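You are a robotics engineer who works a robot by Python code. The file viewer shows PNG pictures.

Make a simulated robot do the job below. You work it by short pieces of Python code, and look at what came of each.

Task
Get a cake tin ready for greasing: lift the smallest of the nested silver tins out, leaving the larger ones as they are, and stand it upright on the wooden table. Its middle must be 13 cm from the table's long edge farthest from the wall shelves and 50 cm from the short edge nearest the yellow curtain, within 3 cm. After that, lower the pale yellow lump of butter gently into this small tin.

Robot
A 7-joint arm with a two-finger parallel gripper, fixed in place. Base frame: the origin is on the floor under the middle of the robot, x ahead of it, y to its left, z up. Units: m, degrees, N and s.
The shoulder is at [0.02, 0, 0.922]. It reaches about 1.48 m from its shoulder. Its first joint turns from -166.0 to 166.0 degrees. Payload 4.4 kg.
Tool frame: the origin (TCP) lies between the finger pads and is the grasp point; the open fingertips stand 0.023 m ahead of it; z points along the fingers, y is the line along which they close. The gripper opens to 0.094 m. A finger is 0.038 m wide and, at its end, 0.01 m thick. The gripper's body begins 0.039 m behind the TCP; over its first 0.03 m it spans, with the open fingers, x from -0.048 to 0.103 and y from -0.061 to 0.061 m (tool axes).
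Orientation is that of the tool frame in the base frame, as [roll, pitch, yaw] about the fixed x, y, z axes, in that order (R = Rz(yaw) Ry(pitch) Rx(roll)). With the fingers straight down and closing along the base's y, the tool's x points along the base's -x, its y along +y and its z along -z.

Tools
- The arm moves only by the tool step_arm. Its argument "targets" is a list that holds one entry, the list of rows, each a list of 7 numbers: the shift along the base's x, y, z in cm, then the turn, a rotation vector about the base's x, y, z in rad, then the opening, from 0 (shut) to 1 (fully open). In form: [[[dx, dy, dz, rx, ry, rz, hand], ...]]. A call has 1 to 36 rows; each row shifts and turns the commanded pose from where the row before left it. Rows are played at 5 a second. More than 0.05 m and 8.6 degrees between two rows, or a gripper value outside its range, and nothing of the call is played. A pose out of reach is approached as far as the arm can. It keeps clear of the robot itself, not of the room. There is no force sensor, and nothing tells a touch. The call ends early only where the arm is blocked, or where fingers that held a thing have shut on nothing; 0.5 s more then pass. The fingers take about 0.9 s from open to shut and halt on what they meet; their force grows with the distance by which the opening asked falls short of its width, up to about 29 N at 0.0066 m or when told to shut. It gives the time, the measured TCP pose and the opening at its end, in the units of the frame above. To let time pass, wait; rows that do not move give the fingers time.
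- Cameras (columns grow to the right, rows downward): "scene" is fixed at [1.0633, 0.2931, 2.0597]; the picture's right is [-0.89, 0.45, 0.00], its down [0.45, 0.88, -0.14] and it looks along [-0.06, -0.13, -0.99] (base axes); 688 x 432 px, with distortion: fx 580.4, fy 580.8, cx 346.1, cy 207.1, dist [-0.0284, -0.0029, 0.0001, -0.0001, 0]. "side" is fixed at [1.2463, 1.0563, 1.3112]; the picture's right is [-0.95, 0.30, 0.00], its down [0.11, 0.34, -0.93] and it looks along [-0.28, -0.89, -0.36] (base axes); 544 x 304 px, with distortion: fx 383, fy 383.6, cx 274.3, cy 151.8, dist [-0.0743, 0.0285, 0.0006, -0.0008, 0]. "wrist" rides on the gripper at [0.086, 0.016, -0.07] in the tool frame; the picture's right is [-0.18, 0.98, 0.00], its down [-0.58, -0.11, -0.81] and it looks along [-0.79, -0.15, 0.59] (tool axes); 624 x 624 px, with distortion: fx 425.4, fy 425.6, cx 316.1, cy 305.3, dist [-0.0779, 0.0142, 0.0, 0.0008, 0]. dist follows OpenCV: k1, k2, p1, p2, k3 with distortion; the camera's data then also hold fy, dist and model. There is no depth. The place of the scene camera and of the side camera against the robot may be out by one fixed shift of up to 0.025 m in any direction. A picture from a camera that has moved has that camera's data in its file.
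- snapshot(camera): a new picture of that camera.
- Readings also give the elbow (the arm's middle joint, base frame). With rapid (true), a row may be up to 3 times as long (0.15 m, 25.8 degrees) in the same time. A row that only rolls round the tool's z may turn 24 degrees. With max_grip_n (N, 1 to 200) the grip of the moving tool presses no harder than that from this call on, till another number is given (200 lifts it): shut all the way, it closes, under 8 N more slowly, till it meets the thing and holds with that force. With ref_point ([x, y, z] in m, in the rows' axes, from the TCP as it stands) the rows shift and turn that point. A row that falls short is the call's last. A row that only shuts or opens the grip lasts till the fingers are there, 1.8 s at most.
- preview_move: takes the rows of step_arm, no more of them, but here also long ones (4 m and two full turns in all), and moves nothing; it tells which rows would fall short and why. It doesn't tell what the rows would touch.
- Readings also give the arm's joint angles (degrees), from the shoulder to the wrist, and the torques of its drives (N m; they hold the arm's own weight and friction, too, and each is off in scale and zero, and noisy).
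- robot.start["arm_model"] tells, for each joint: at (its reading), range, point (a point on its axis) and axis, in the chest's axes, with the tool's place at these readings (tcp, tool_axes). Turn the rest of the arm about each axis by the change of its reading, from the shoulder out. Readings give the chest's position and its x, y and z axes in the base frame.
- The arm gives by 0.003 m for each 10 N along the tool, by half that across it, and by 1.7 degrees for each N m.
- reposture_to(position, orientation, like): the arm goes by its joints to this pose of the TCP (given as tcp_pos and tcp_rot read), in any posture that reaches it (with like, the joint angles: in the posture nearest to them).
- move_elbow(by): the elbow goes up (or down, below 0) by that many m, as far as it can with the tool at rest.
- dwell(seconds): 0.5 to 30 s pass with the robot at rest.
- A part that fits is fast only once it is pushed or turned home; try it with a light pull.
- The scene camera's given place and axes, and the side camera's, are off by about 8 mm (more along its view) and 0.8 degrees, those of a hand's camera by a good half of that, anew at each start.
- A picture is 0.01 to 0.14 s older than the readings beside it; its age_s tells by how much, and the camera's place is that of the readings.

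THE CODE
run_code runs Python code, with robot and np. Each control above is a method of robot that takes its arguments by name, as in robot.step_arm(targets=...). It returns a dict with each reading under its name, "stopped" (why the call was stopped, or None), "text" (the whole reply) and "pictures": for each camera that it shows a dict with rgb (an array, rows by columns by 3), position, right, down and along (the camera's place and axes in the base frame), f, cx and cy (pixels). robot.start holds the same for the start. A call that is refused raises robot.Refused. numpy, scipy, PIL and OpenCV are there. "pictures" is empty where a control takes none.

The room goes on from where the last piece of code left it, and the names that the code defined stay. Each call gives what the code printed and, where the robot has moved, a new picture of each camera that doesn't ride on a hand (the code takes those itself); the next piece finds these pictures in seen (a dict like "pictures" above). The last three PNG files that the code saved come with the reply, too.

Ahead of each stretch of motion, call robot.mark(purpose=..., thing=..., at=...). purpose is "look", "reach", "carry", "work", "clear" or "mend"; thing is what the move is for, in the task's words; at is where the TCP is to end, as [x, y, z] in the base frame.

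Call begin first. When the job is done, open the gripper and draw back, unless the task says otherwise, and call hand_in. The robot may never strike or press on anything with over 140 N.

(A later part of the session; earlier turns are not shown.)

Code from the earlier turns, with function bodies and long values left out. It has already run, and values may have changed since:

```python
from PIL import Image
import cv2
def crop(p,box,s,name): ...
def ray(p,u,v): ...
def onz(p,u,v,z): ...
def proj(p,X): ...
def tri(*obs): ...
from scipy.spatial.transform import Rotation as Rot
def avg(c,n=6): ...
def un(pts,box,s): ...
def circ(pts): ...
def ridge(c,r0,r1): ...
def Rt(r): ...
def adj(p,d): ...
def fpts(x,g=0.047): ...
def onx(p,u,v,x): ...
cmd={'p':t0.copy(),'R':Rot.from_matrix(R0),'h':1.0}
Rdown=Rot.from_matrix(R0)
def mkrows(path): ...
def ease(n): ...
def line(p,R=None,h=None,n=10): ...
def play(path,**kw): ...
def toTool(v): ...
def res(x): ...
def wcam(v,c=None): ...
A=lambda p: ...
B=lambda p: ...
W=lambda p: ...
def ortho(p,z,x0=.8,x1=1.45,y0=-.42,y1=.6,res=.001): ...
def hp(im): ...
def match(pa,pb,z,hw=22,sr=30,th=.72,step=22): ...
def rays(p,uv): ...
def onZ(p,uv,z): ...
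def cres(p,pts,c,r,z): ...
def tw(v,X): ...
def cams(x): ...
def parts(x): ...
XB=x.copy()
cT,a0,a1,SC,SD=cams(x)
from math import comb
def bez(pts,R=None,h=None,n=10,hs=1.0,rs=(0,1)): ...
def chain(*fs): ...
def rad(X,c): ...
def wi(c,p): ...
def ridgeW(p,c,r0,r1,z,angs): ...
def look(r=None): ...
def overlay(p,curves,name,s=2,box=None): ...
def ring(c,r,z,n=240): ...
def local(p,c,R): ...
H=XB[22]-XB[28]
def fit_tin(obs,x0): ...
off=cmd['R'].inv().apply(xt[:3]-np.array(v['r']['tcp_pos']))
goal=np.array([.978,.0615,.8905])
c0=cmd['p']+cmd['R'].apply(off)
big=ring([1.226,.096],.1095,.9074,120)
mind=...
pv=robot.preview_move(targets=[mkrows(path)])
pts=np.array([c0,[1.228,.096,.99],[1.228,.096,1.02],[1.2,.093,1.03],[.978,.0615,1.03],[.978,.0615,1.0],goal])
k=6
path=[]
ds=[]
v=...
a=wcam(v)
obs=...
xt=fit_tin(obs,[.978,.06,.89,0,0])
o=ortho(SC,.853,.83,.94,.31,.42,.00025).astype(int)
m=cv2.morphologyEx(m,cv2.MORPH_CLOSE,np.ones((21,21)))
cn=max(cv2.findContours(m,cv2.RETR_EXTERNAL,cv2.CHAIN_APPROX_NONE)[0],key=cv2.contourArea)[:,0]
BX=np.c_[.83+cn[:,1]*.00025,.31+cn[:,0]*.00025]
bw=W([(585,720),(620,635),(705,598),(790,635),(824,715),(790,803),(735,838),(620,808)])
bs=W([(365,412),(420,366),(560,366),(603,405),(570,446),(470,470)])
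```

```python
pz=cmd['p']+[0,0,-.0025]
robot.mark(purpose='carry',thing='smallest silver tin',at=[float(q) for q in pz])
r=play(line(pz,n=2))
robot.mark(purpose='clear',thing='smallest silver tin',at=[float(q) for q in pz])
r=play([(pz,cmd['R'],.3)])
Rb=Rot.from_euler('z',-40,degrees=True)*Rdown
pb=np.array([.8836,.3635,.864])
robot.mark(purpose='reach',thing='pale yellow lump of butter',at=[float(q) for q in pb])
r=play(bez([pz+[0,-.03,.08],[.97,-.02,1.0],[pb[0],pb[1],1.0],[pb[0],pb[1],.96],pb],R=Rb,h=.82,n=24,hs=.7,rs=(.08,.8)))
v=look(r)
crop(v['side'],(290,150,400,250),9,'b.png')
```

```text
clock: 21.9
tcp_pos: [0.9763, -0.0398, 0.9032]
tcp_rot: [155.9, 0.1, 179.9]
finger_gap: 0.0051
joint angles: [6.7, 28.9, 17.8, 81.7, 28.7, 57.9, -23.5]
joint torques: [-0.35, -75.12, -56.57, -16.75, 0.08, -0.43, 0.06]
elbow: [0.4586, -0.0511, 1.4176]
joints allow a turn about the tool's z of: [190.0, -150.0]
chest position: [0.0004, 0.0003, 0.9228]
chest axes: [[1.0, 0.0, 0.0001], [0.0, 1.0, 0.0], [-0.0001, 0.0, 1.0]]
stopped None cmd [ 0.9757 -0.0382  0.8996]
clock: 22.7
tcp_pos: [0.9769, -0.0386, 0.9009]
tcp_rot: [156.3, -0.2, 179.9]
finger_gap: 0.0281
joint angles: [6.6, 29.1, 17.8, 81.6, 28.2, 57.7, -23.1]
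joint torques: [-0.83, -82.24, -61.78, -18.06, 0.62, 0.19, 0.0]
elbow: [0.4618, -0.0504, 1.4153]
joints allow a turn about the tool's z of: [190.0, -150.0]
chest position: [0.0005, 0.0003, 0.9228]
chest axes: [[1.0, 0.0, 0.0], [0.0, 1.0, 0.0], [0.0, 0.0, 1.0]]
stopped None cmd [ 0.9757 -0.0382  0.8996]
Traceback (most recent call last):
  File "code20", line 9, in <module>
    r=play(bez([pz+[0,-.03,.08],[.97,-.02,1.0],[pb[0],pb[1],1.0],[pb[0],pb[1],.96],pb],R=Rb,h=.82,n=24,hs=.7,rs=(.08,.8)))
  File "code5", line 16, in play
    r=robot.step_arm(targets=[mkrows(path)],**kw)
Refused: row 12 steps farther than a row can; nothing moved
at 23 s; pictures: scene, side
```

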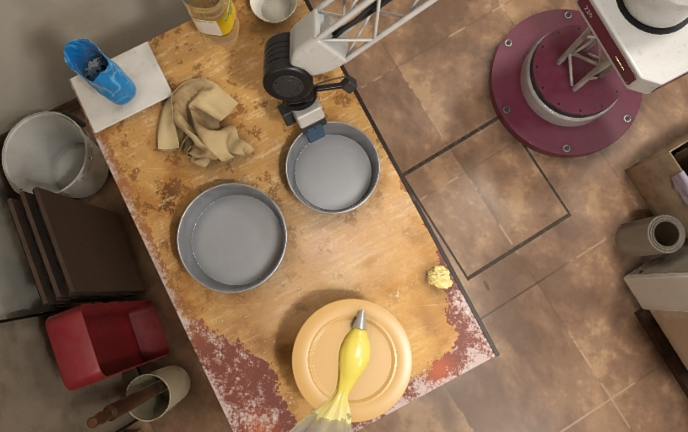

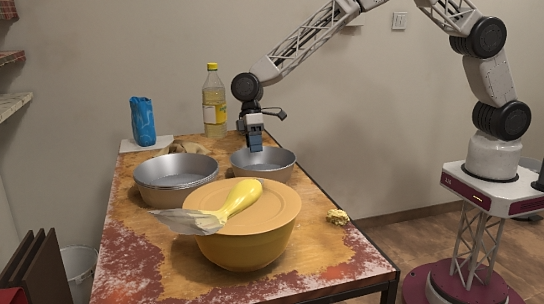

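```python
def arc(pts,R=None,h=None,n=20,hs=(0,1),rs=(0,1)):
    pts=np.array([cmd['p']]+[np.array(p,float) for p in pts]); k=len(pts)-1
    R=cmd['R'] if R is None else R; h=cmd['h'] if h is None else h; rv=(R*cmd['R'].inv()).as_rotvec()
    u=np.linspace(0,1,600)[:,None]; C=sum(comb(k,i)*u**i*(1-u)**(k-i)*pts[i] for i in range(k+1))
    L=np.r_[0,np.cumsum(np.linalg.norm(np.diff(C,axis=0),axis=1))]; L/=L[-1]
    f=lambda s,ab: float(np.clip((s-ab[0])/(ab[1]-ab[0]),0,1))
    return [(np.array([np.interp(s,L,C[:,j]) for j in range(3)]),Rot.from_rotvec(rv*f(s,rs))*cmd['R'],float(cmd['h']+(h-cmd['h'])*f(s,hs))) for s in ease(n)]
path=arc([pz+[0,-.03,.08],[.97,-.02,1.0],[pb[0],pb[1],1.0],[pb[0],pb[1],.96],pb],R=Rb,h=.82,n=25,hs=(.05,.7),rs=(.06,.82))
rw=np.array(mkrows(path)); print(np.linalg.norm(rw[:,:3],axis=1).max(),np.degrees(np.linalg.norm(rw[:,3:6],axis=1).max()))
robot.mark(purpose='reach',thing='pale yellow lump of butter',at=[float(q) for q in pb])
r=play(path)
v=look(r)
crop(v['side'],(290,150,400,250),9,'b.png')
ct=circ(ridgeW(wi(SC,v['scene']),[.978,.060],.0935,.0985,.8925,np.arange(0,360,8))); print(ct)
```

```text
3.354683289879059 3.824809273313908
clock: 28.0
tcp_pos: [0.8842, 0.3647, 0.8654]
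tcp_rot: [-179.9, 0.0, 140.1]
finger_gap: 0.077
joint angles: [-22.9, 27.8, 19.0, 84.5, -0.1, 48.8, 62.8]
joint torques: [-0.14, -81.7, -62.43, -17.91, 0.09, -0.17, -0.11]
elbow: [0.4226, 0.1717, 1.418]
joints allow a turn about the tool's z of: [110.0, -230.0]
chest position: [0.0005, 0.0003, 0.9228]
chest axes: [[1.0, 0.0, 0.0], [0.0, 1.0, 0.0], [0.0, 0.0, 1.0]]
stopped None cmd [0.8836 0.3635 0.864 ]
std 0.4128153710881424
std 0.41374302599329205
std 0.9192699772627657
rest pose [0.8842, 0.3647, 0.8654] [-179.9, 0.0, 140.1]
(array([0.97808743, 0.05855546]), np.float64(0.09617484404490909), np.float64(0.0003143253588958832))
at 28 s; pictures: scene, side, w.png, b.png
```

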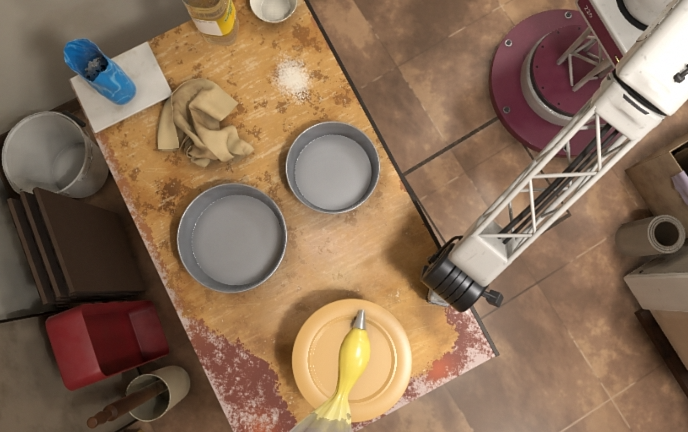

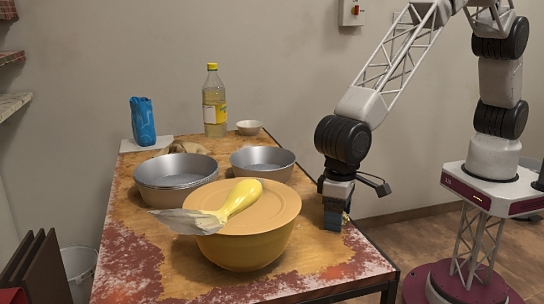

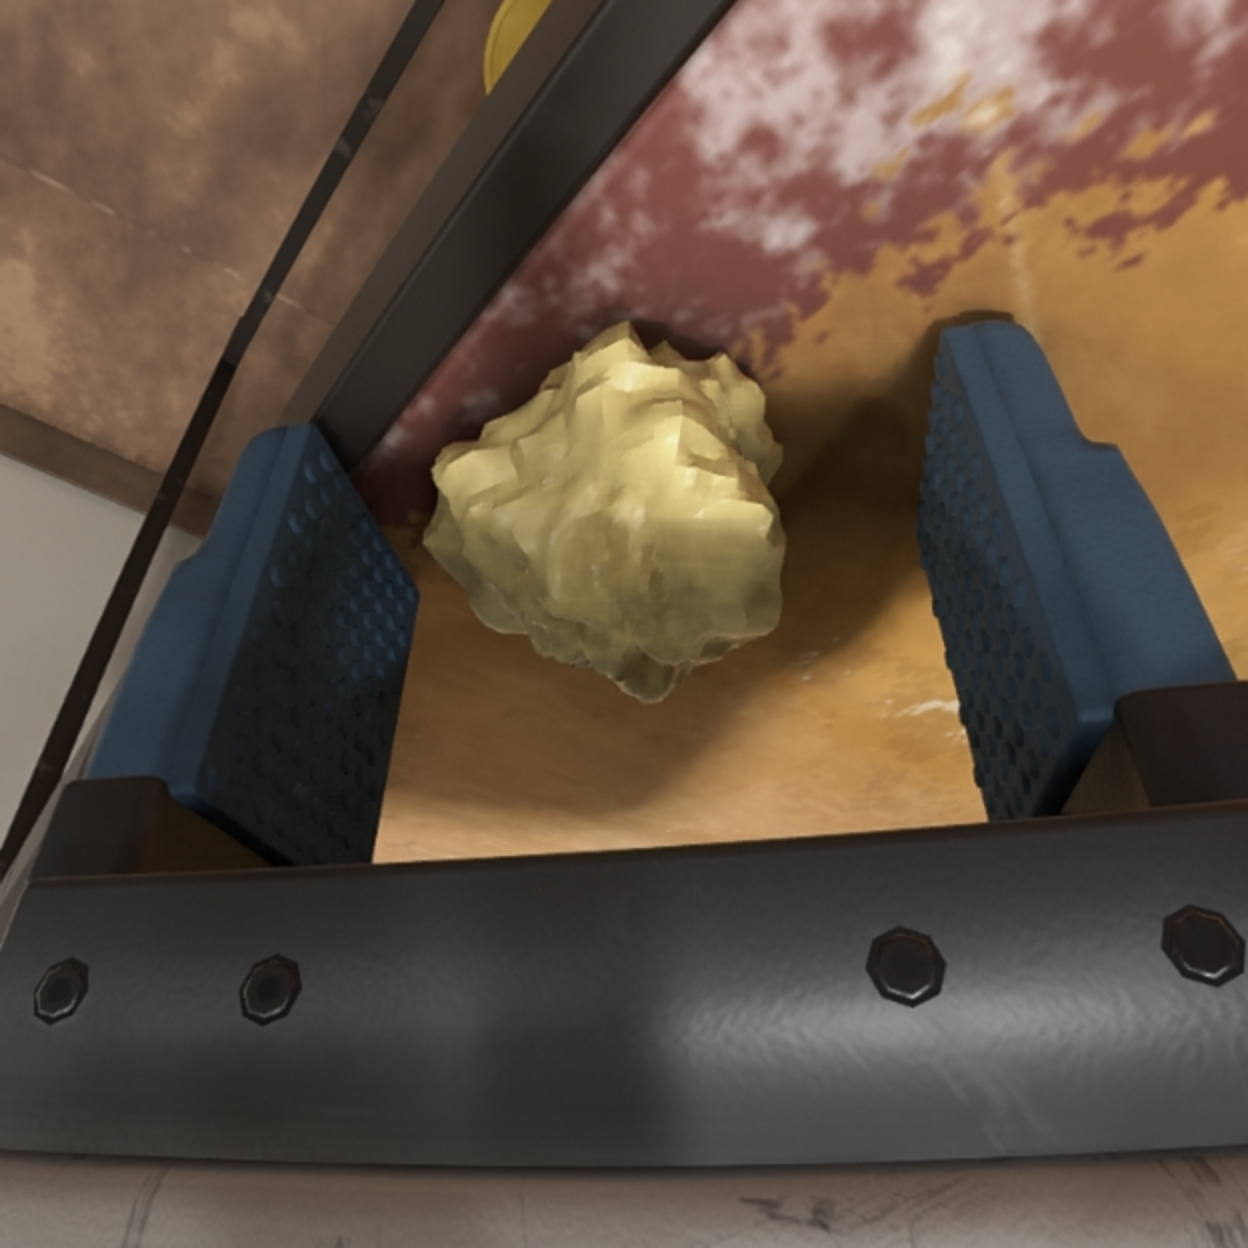

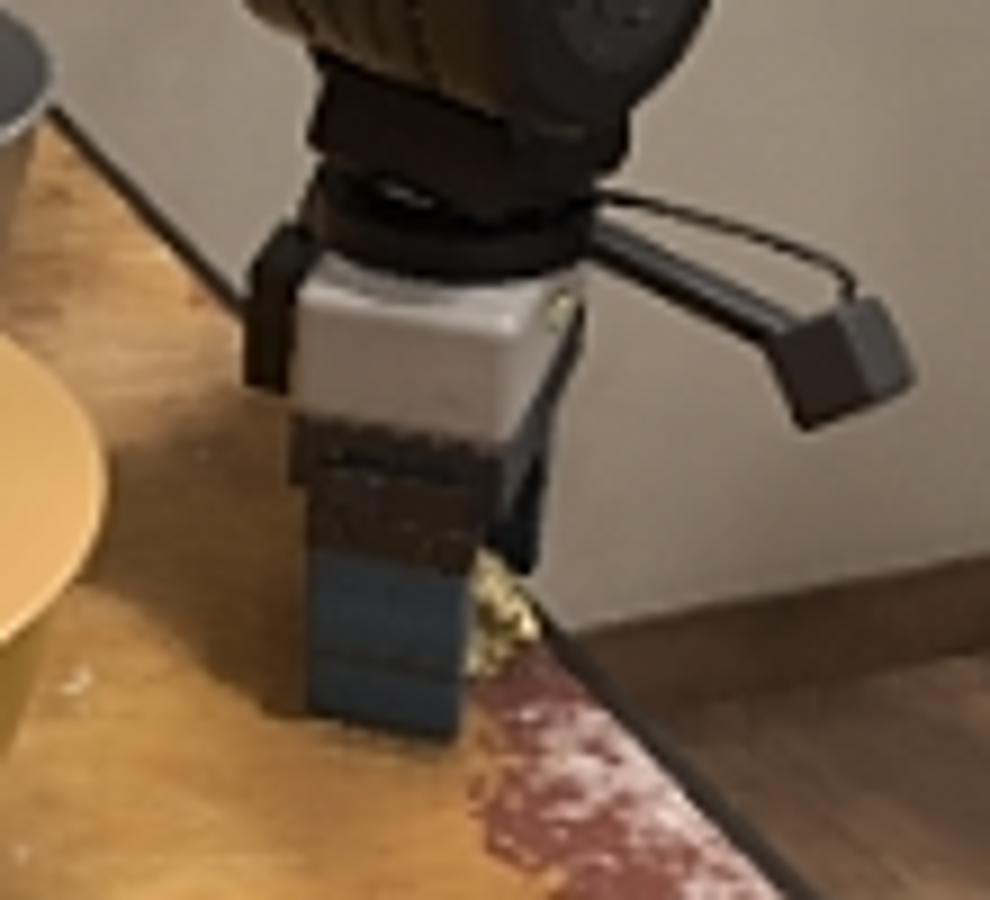

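```python
e=onZ(cT,W([(425,540),(785,540)]),.012); print(e.round(4))
dy=float(np.clip(e[:,1].mean(),-.005,.005)); pg=cmd['p']+Rb.apply([0,dy,0])
robot.mark(purpose='reach',thing='pale yellow lump of butter',at=[float(q) for q in pg])
r=play([(pg,Rb,.68),(pg,Rb,0.),(pg,Rb,0.)],max_grip_n=6)
v=look(r); vb=v
```

```text
[[ 0.0056 -0.0267  0.012 ]
 [-0.0028  0.0187  0.012 ]]
clock: 31.3
tcp_pos: [0.8825, 0.3617, 0.8658]
tcp_rot: [-179.9, 0.0, 140.1]
finger_gap: 0.0396
joint angles: [-22.7, 27.4, 19.1, 84.9, -0.1, 48.6, 62.5]
joint torques: [-0.21, -80.46, -61.78, -18.18, 0.03, -0.09, 0.0]
elbow: [0.4238, 0.1697, 1.4184]
joints allow a turn about the tool's z of: [110.0, -230.0]
chest position: [0.0005, 0.0003, 0.9228]
chest axes: [[1.0, 0.0, 0.0], [0.0, 1.0, 0.0], [0.0, 0.0, 1.0]]
stopped None cmd [0.881  0.3604 0.864 ]
std 0.4115278674992822
std 0.4128813531991744
std 5.628812082237563
rest pose [0.8825, 0.3617, 0.8658] [-179.9, 0.0, 140.1]
at 31 s; pictures: scene, side, w.png
```

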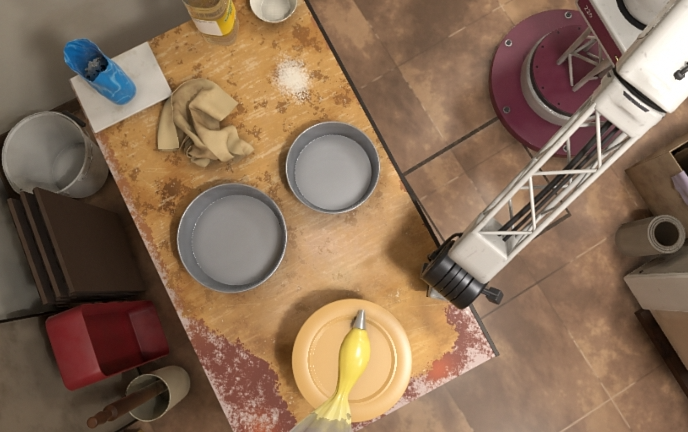

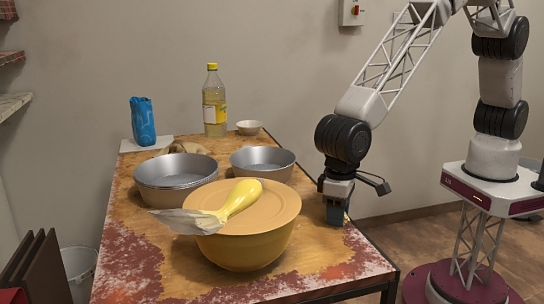

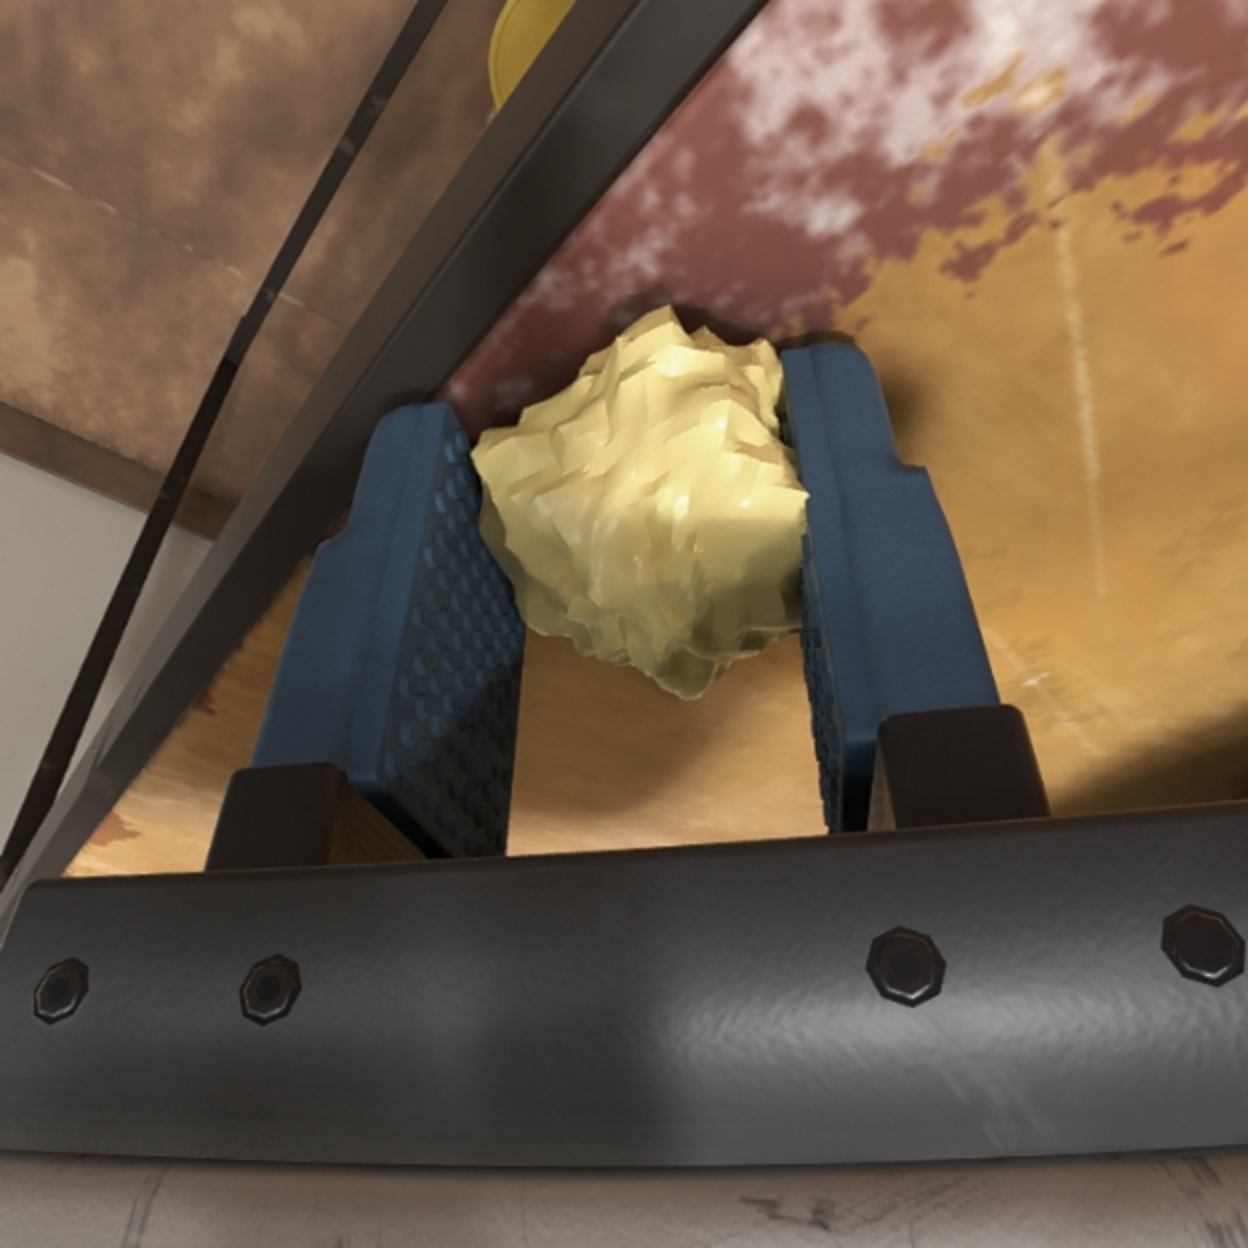

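```python
pe=np.array([.978,.0595,.8665]); p0=cmd['p'].copy()
pts=np.array([p0,p0+[0,0,.09],[.9,.32,.99],[.978,.0595,1.0],[.978,.0595,.98],pe]); k=5
u=np.linspace(0,1,600)[:,None]; C=sum(comb(k,i)*u**i*(1-u)**(k-i)*pts[i] for i in range(k+1))
L=np.r_[0,np.cumsum(np.linalg.norm(np.diff(C,axis=0),axis=1))]; L/=L[-1]
from scipy.special import betainc
path=[(np.array([np.interp(s_,L,C[:,j]) for j in range(3)]),Rb,0.) for s_ in betainc(2,2.8,np.arange(1,26)/25)]
for q,_,_ in path: print(q.round(3),round(np.hypot(q[0]-.978,q[1]-.0586),3))
ok=all(q[2]>.94 for q,_,_ in path if .055<np.hypot(q[0]-.978,q[1]-.0586)<.14)
if ok:
    robot.mark(purpose='carry',thing='pale yellow lump of butter',at=[float(q) for q in pe])
    r=play(path); v=look(r); crop(v['side'],(200,110,320,210),9,'b.png')
```

```text
[0.881 0.36  0.868] 0.317
[0.881 0.36  0.878] 0.317
[0.882 0.358 0.894] 0.314
[0.885 0.351 0.913] 0.307
[0.89  0.337 0.932] 0.292
[0.897 0.317 0.948] 0.271
[0.905 0.292 0.96 ] 0.244
[0.914 0.264 0.968] 0.215
[0.923 0.235 0.974] 0.185
[0.933 0.206 0.978] 0.154
[0.942 0.177 0.979] 0.124
[0.95  0.149 0.978] 0.095
[0.959 0.123 0.974] 0.067
[0.966 0.1   0.966] 0.043
[0.972 0.081 0.954] 0.023
[0.975 0.069 0.937] 0.01
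[0.977 0.063 0.92 ] 0.004
[0.978 0.061 0.905] 0.002
[0.978 0.06  0.892] 0.001
[0.978 0.06  0.883] 0.001
[0.978 0.06  0.875] 0.001
[0.978 0.06  0.871] 0.001
[0.978 0.06  0.868] 0.001
[0.978 0.06  0.867] 0.001
[0.978 0.06  0.866] 0.001
clock: 36.6
tcp_pos: [0.9801, 0.0582, 0.8683]
tcp_rot: [179.9, -0.1, 139.7]
finger_gap: 0.0366
joint angles: [-3.5, 30.7, 16.1, 83.2, 0.2, 50.0, 43.7]
joint torques: [-0.78, -79.8, -59.0, -17.1, 0.1, -0.07, 0.0]
elbow: [0.4734, 0.0288, 1.4096]
joints allow a turn about the tool's z of: [130.0, -210.0]
chest position: [0.0005, 0.0003, 0.9228]
chest axes: [[1.0, 0.0, 0.0], [0.0, 1.0, 0.0], [0.0, 0.0, 1.0]]
stopped None cmd [0.978  0.0595 0.8665]
std 0.41335874694946884
std 0.41255079334365324
std 3.819508221701731
rest pose [0.9801, 0.0582, 0.8683] [179.9, -0.1, 139.7]
at 37 s; pictures: scene, side, w.png, b.png
```

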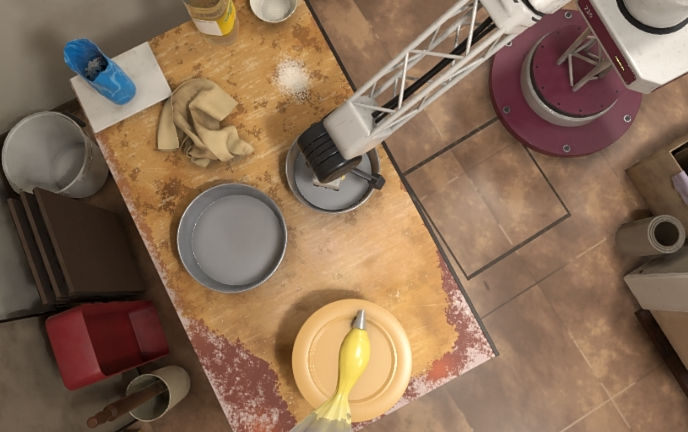

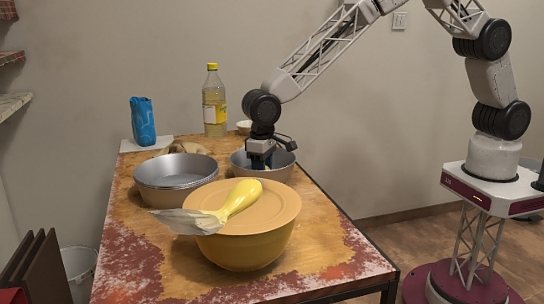

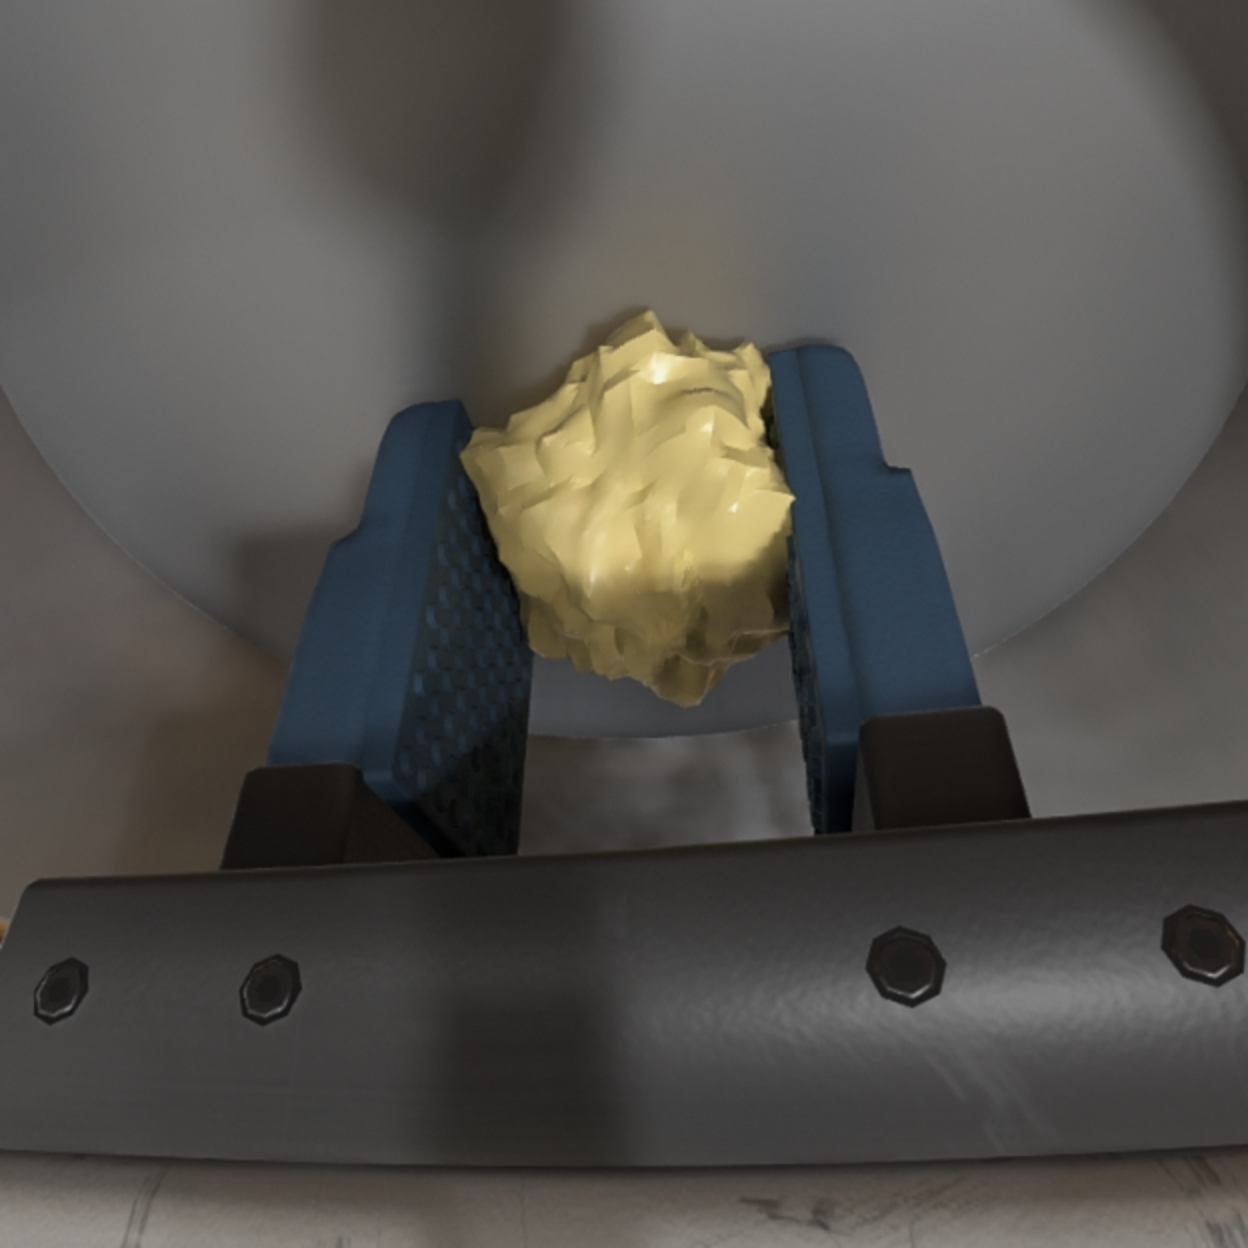

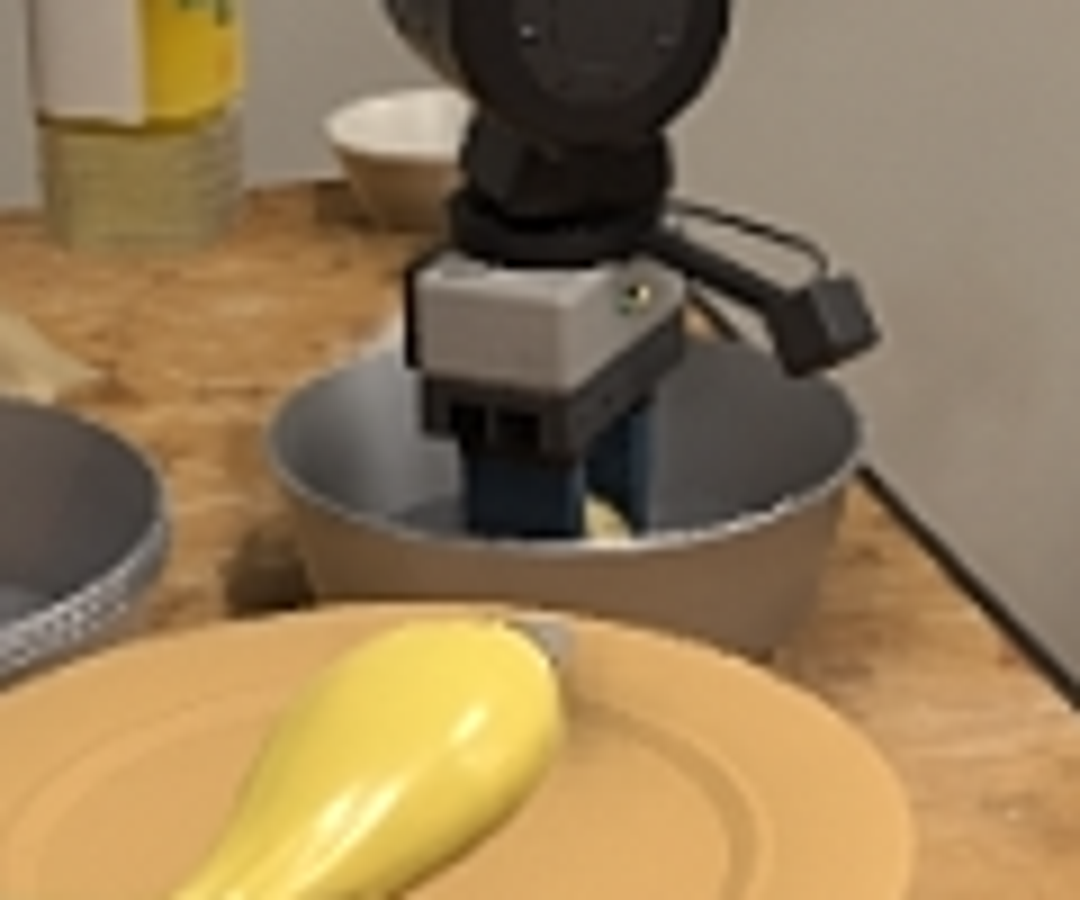

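```python
pf=np.array([.90,.06,1.10])
robot.mark(purpose='clear',thing='pale yellow lump of butter',at=[float(q) for q in pf])
r=play([(cmd['p'].copy(),Rb,.78)]); v=look(r)
```

```text
clock: 37.5
tcp_pos: [0.9794, 0.0589, 0.8662]
tcp_rot: [-180.0, -0.1, 140.0]
finger_gap: 0.0736
joint angles: [-3.5, 30.8, 16.2, 83.2, 0.1, 49.9, 43.4]
joint torques: [-0.24, -83.66, -62.11, -18.04, 0.3, -0.18, -0.09]
elbow: [0.4737, 0.0284, 1.4076]
joints allow a turn about the tool's z of: [130.0, -210.0]
chest position: [0.0005, 0.0003, 0.9228]
chest axes: [[1.0, 0.0, 0.0], [0.0, 1.0, 0.0], [0.0, 0.0, 1.0]]
stopped None cmd [0.978  0.0595 0.8665]
std 0.4140625
std 0.414164288248194
std 0.41862835237234275
rest pose [0.9794, 0.0589, 0.8662] [-180.0, -0.1, 140.0]
at 38 s; pictures: scene, side, w.png
```

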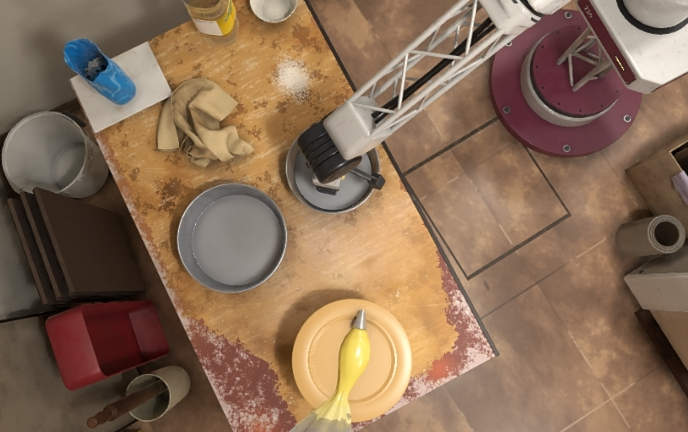

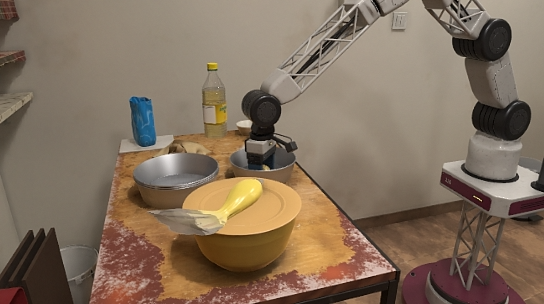

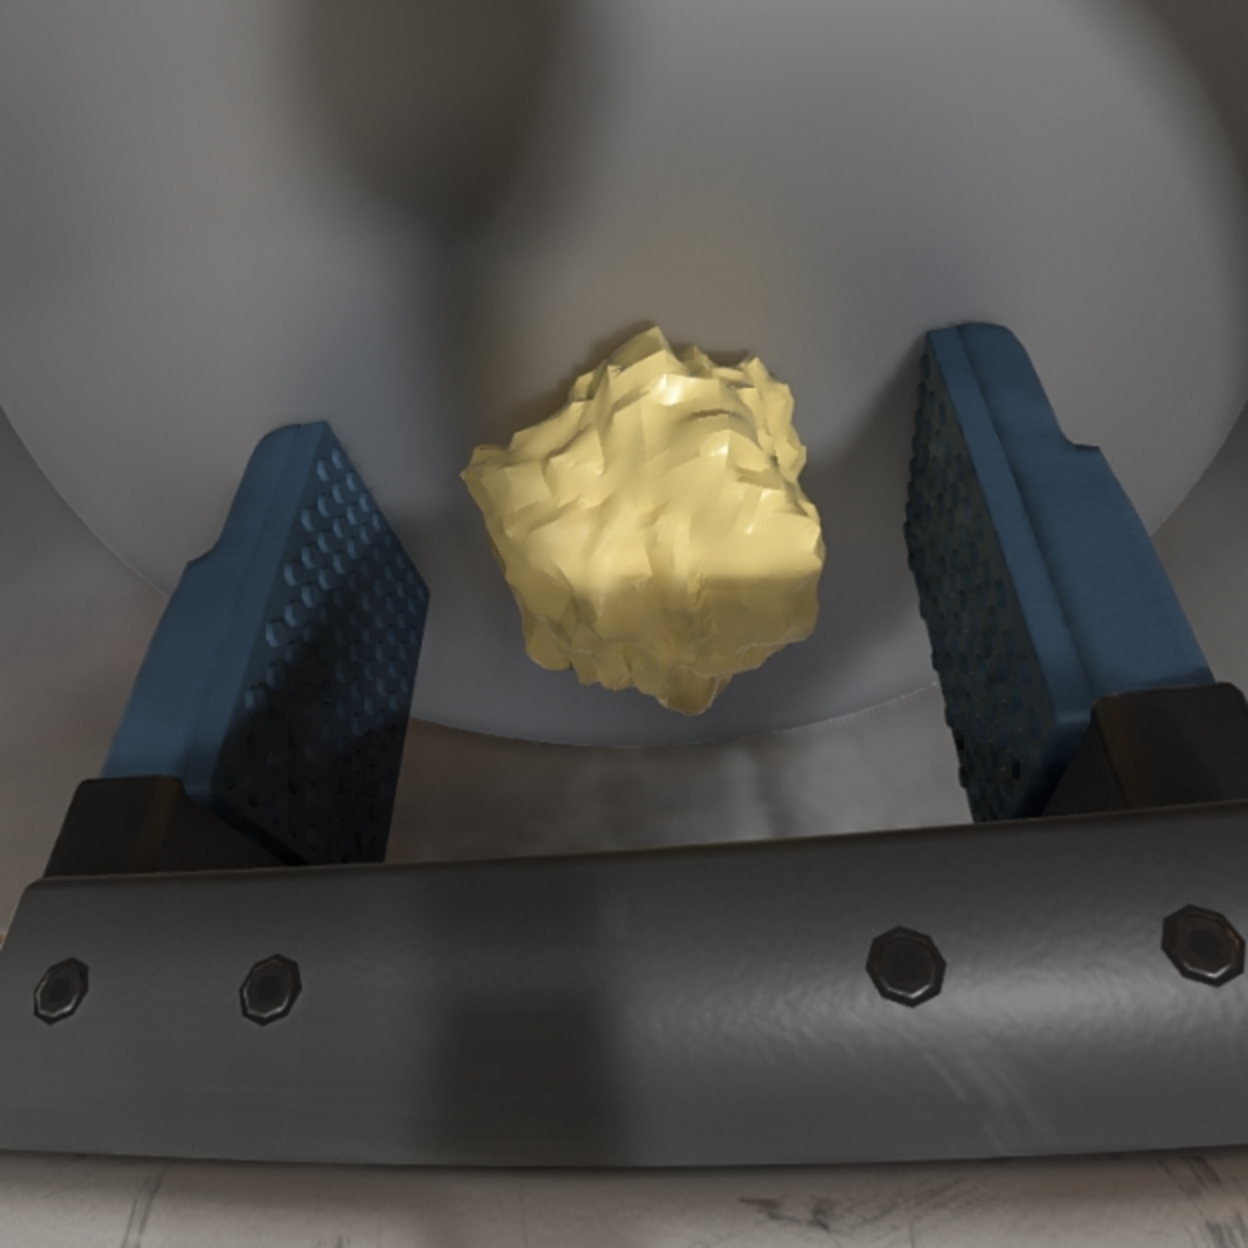

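```python
pf=np.array([.86,.06,1.08])
robot.mark(purpose='clear',thing='pale yellow lump of butter',at=[float(q) for q in pf])
r=play(arc([cmd['p']+[0,0,.11],cmd['p']+[0,0,.17],pf],h=1.,n=13,hs=(.2,.9))); v=look(r)
p=wi(SC,v['scene'])
ct=circ(ridgeW(p,[.978,.059],.0935,.0985,.8925,np.arange(0,360,8))); print('small',ct)
print('large',circ(ridgeW(p,[1.226,.096],.107,.112,XB[26],np.arange(0,360,8))),'was',XB[23:25])
print('from long edge',ct[0][0]-.8463,'from short edge',.5612-ct[0][1])
Image.fromarray(np.vstack([ortho(SC,.837),ortho(p,.837)])).save('a.png')
```

```text
clock: 40.4
tcp_pos: [0.8584, 0.0607, 1.0802]
tcp_rot: [-179.9, 0.1, 140.1]
finger_gap: 0.0934
joint angles: [-4.1, 13.4, 13.9, 93.0, -0.1, 59.7, 44.1]
joint torques: [0.02, -63.05, -55.45, -19.75, 0.08, -0.04, -0.03]
elbow: [0.2976, 0.0179, 1.5269]
joints allow a turn about the tool's z of: [120.0, -210.0]
chest position: [0.0005, 0.0003, 0.9228]
chest axes: [[1.0, 0.0, 0.0], [0.0, 1.0, 0.0], [0.0, 0.0, 1.0]]
stopped None cmd [0.86 0.06 1.08]
std 0.4139727784955498
std 0.41411389802631576
std 4.000931404777559
rest pose [0.8584, 0.0607, 1.0802] [-179.9, 0.1, 140.1]
small (array([0.97803677, 0.0584951 ]), np.float64(0.09625406320779316), np.float64(0.0006634608088947565))
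large (array([1.22555207, 0.09617389]), np.float64(0.10911421113244578), np.float64(0.00027584163796404317)) was [1.22449558 0.09470505]
from long edge 0.13173677431439668 from short edge 0.5027049002391574
at 40 s; pictures: scene, side, w.png, a.png
```

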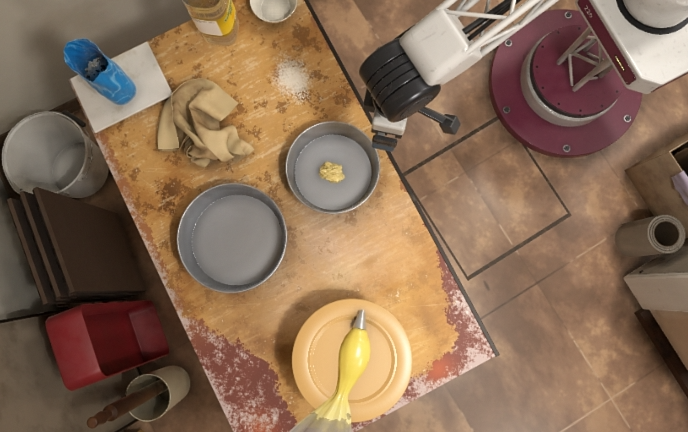

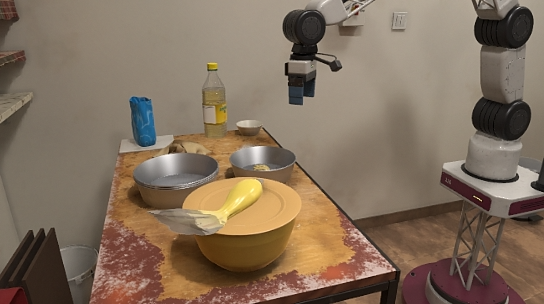

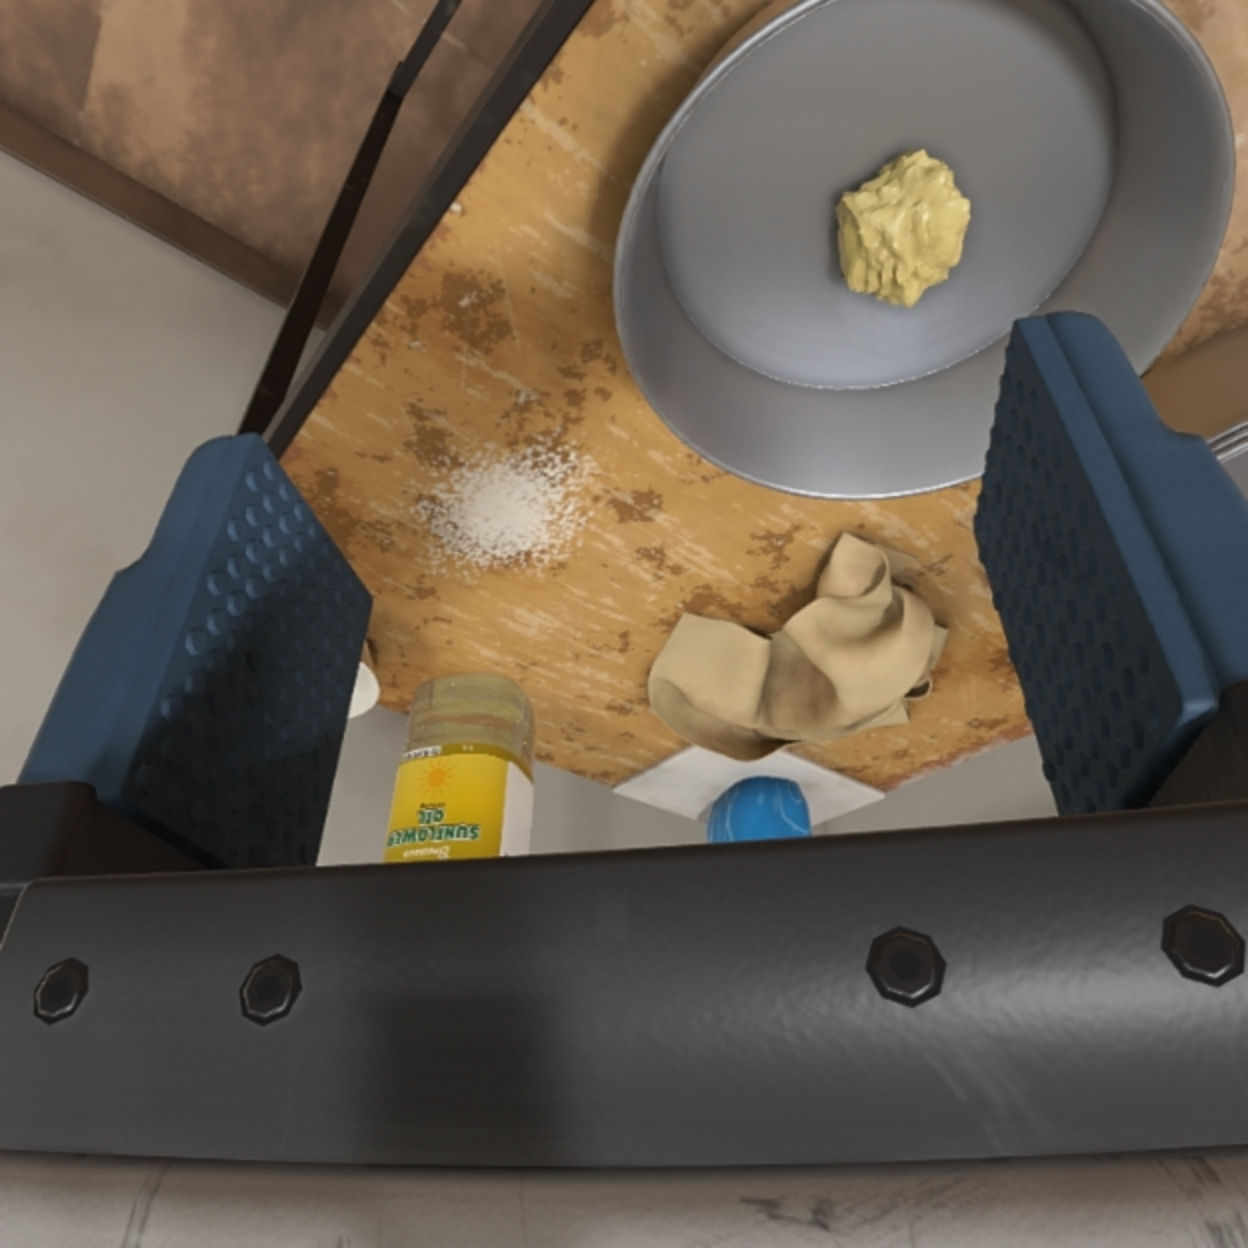

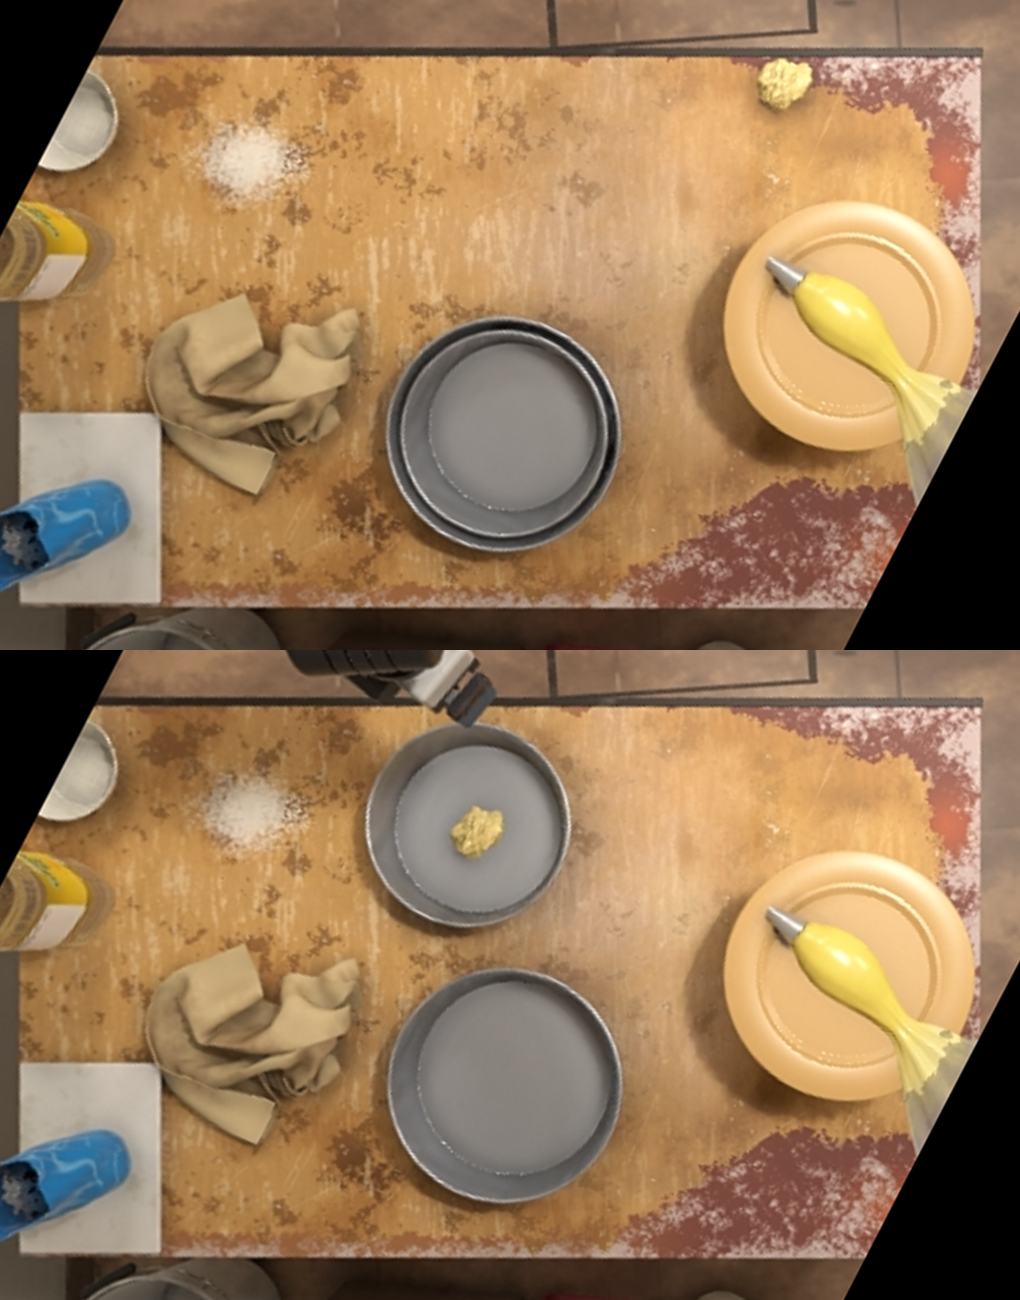

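Request:
hand_in()

```text
Handed in.
```

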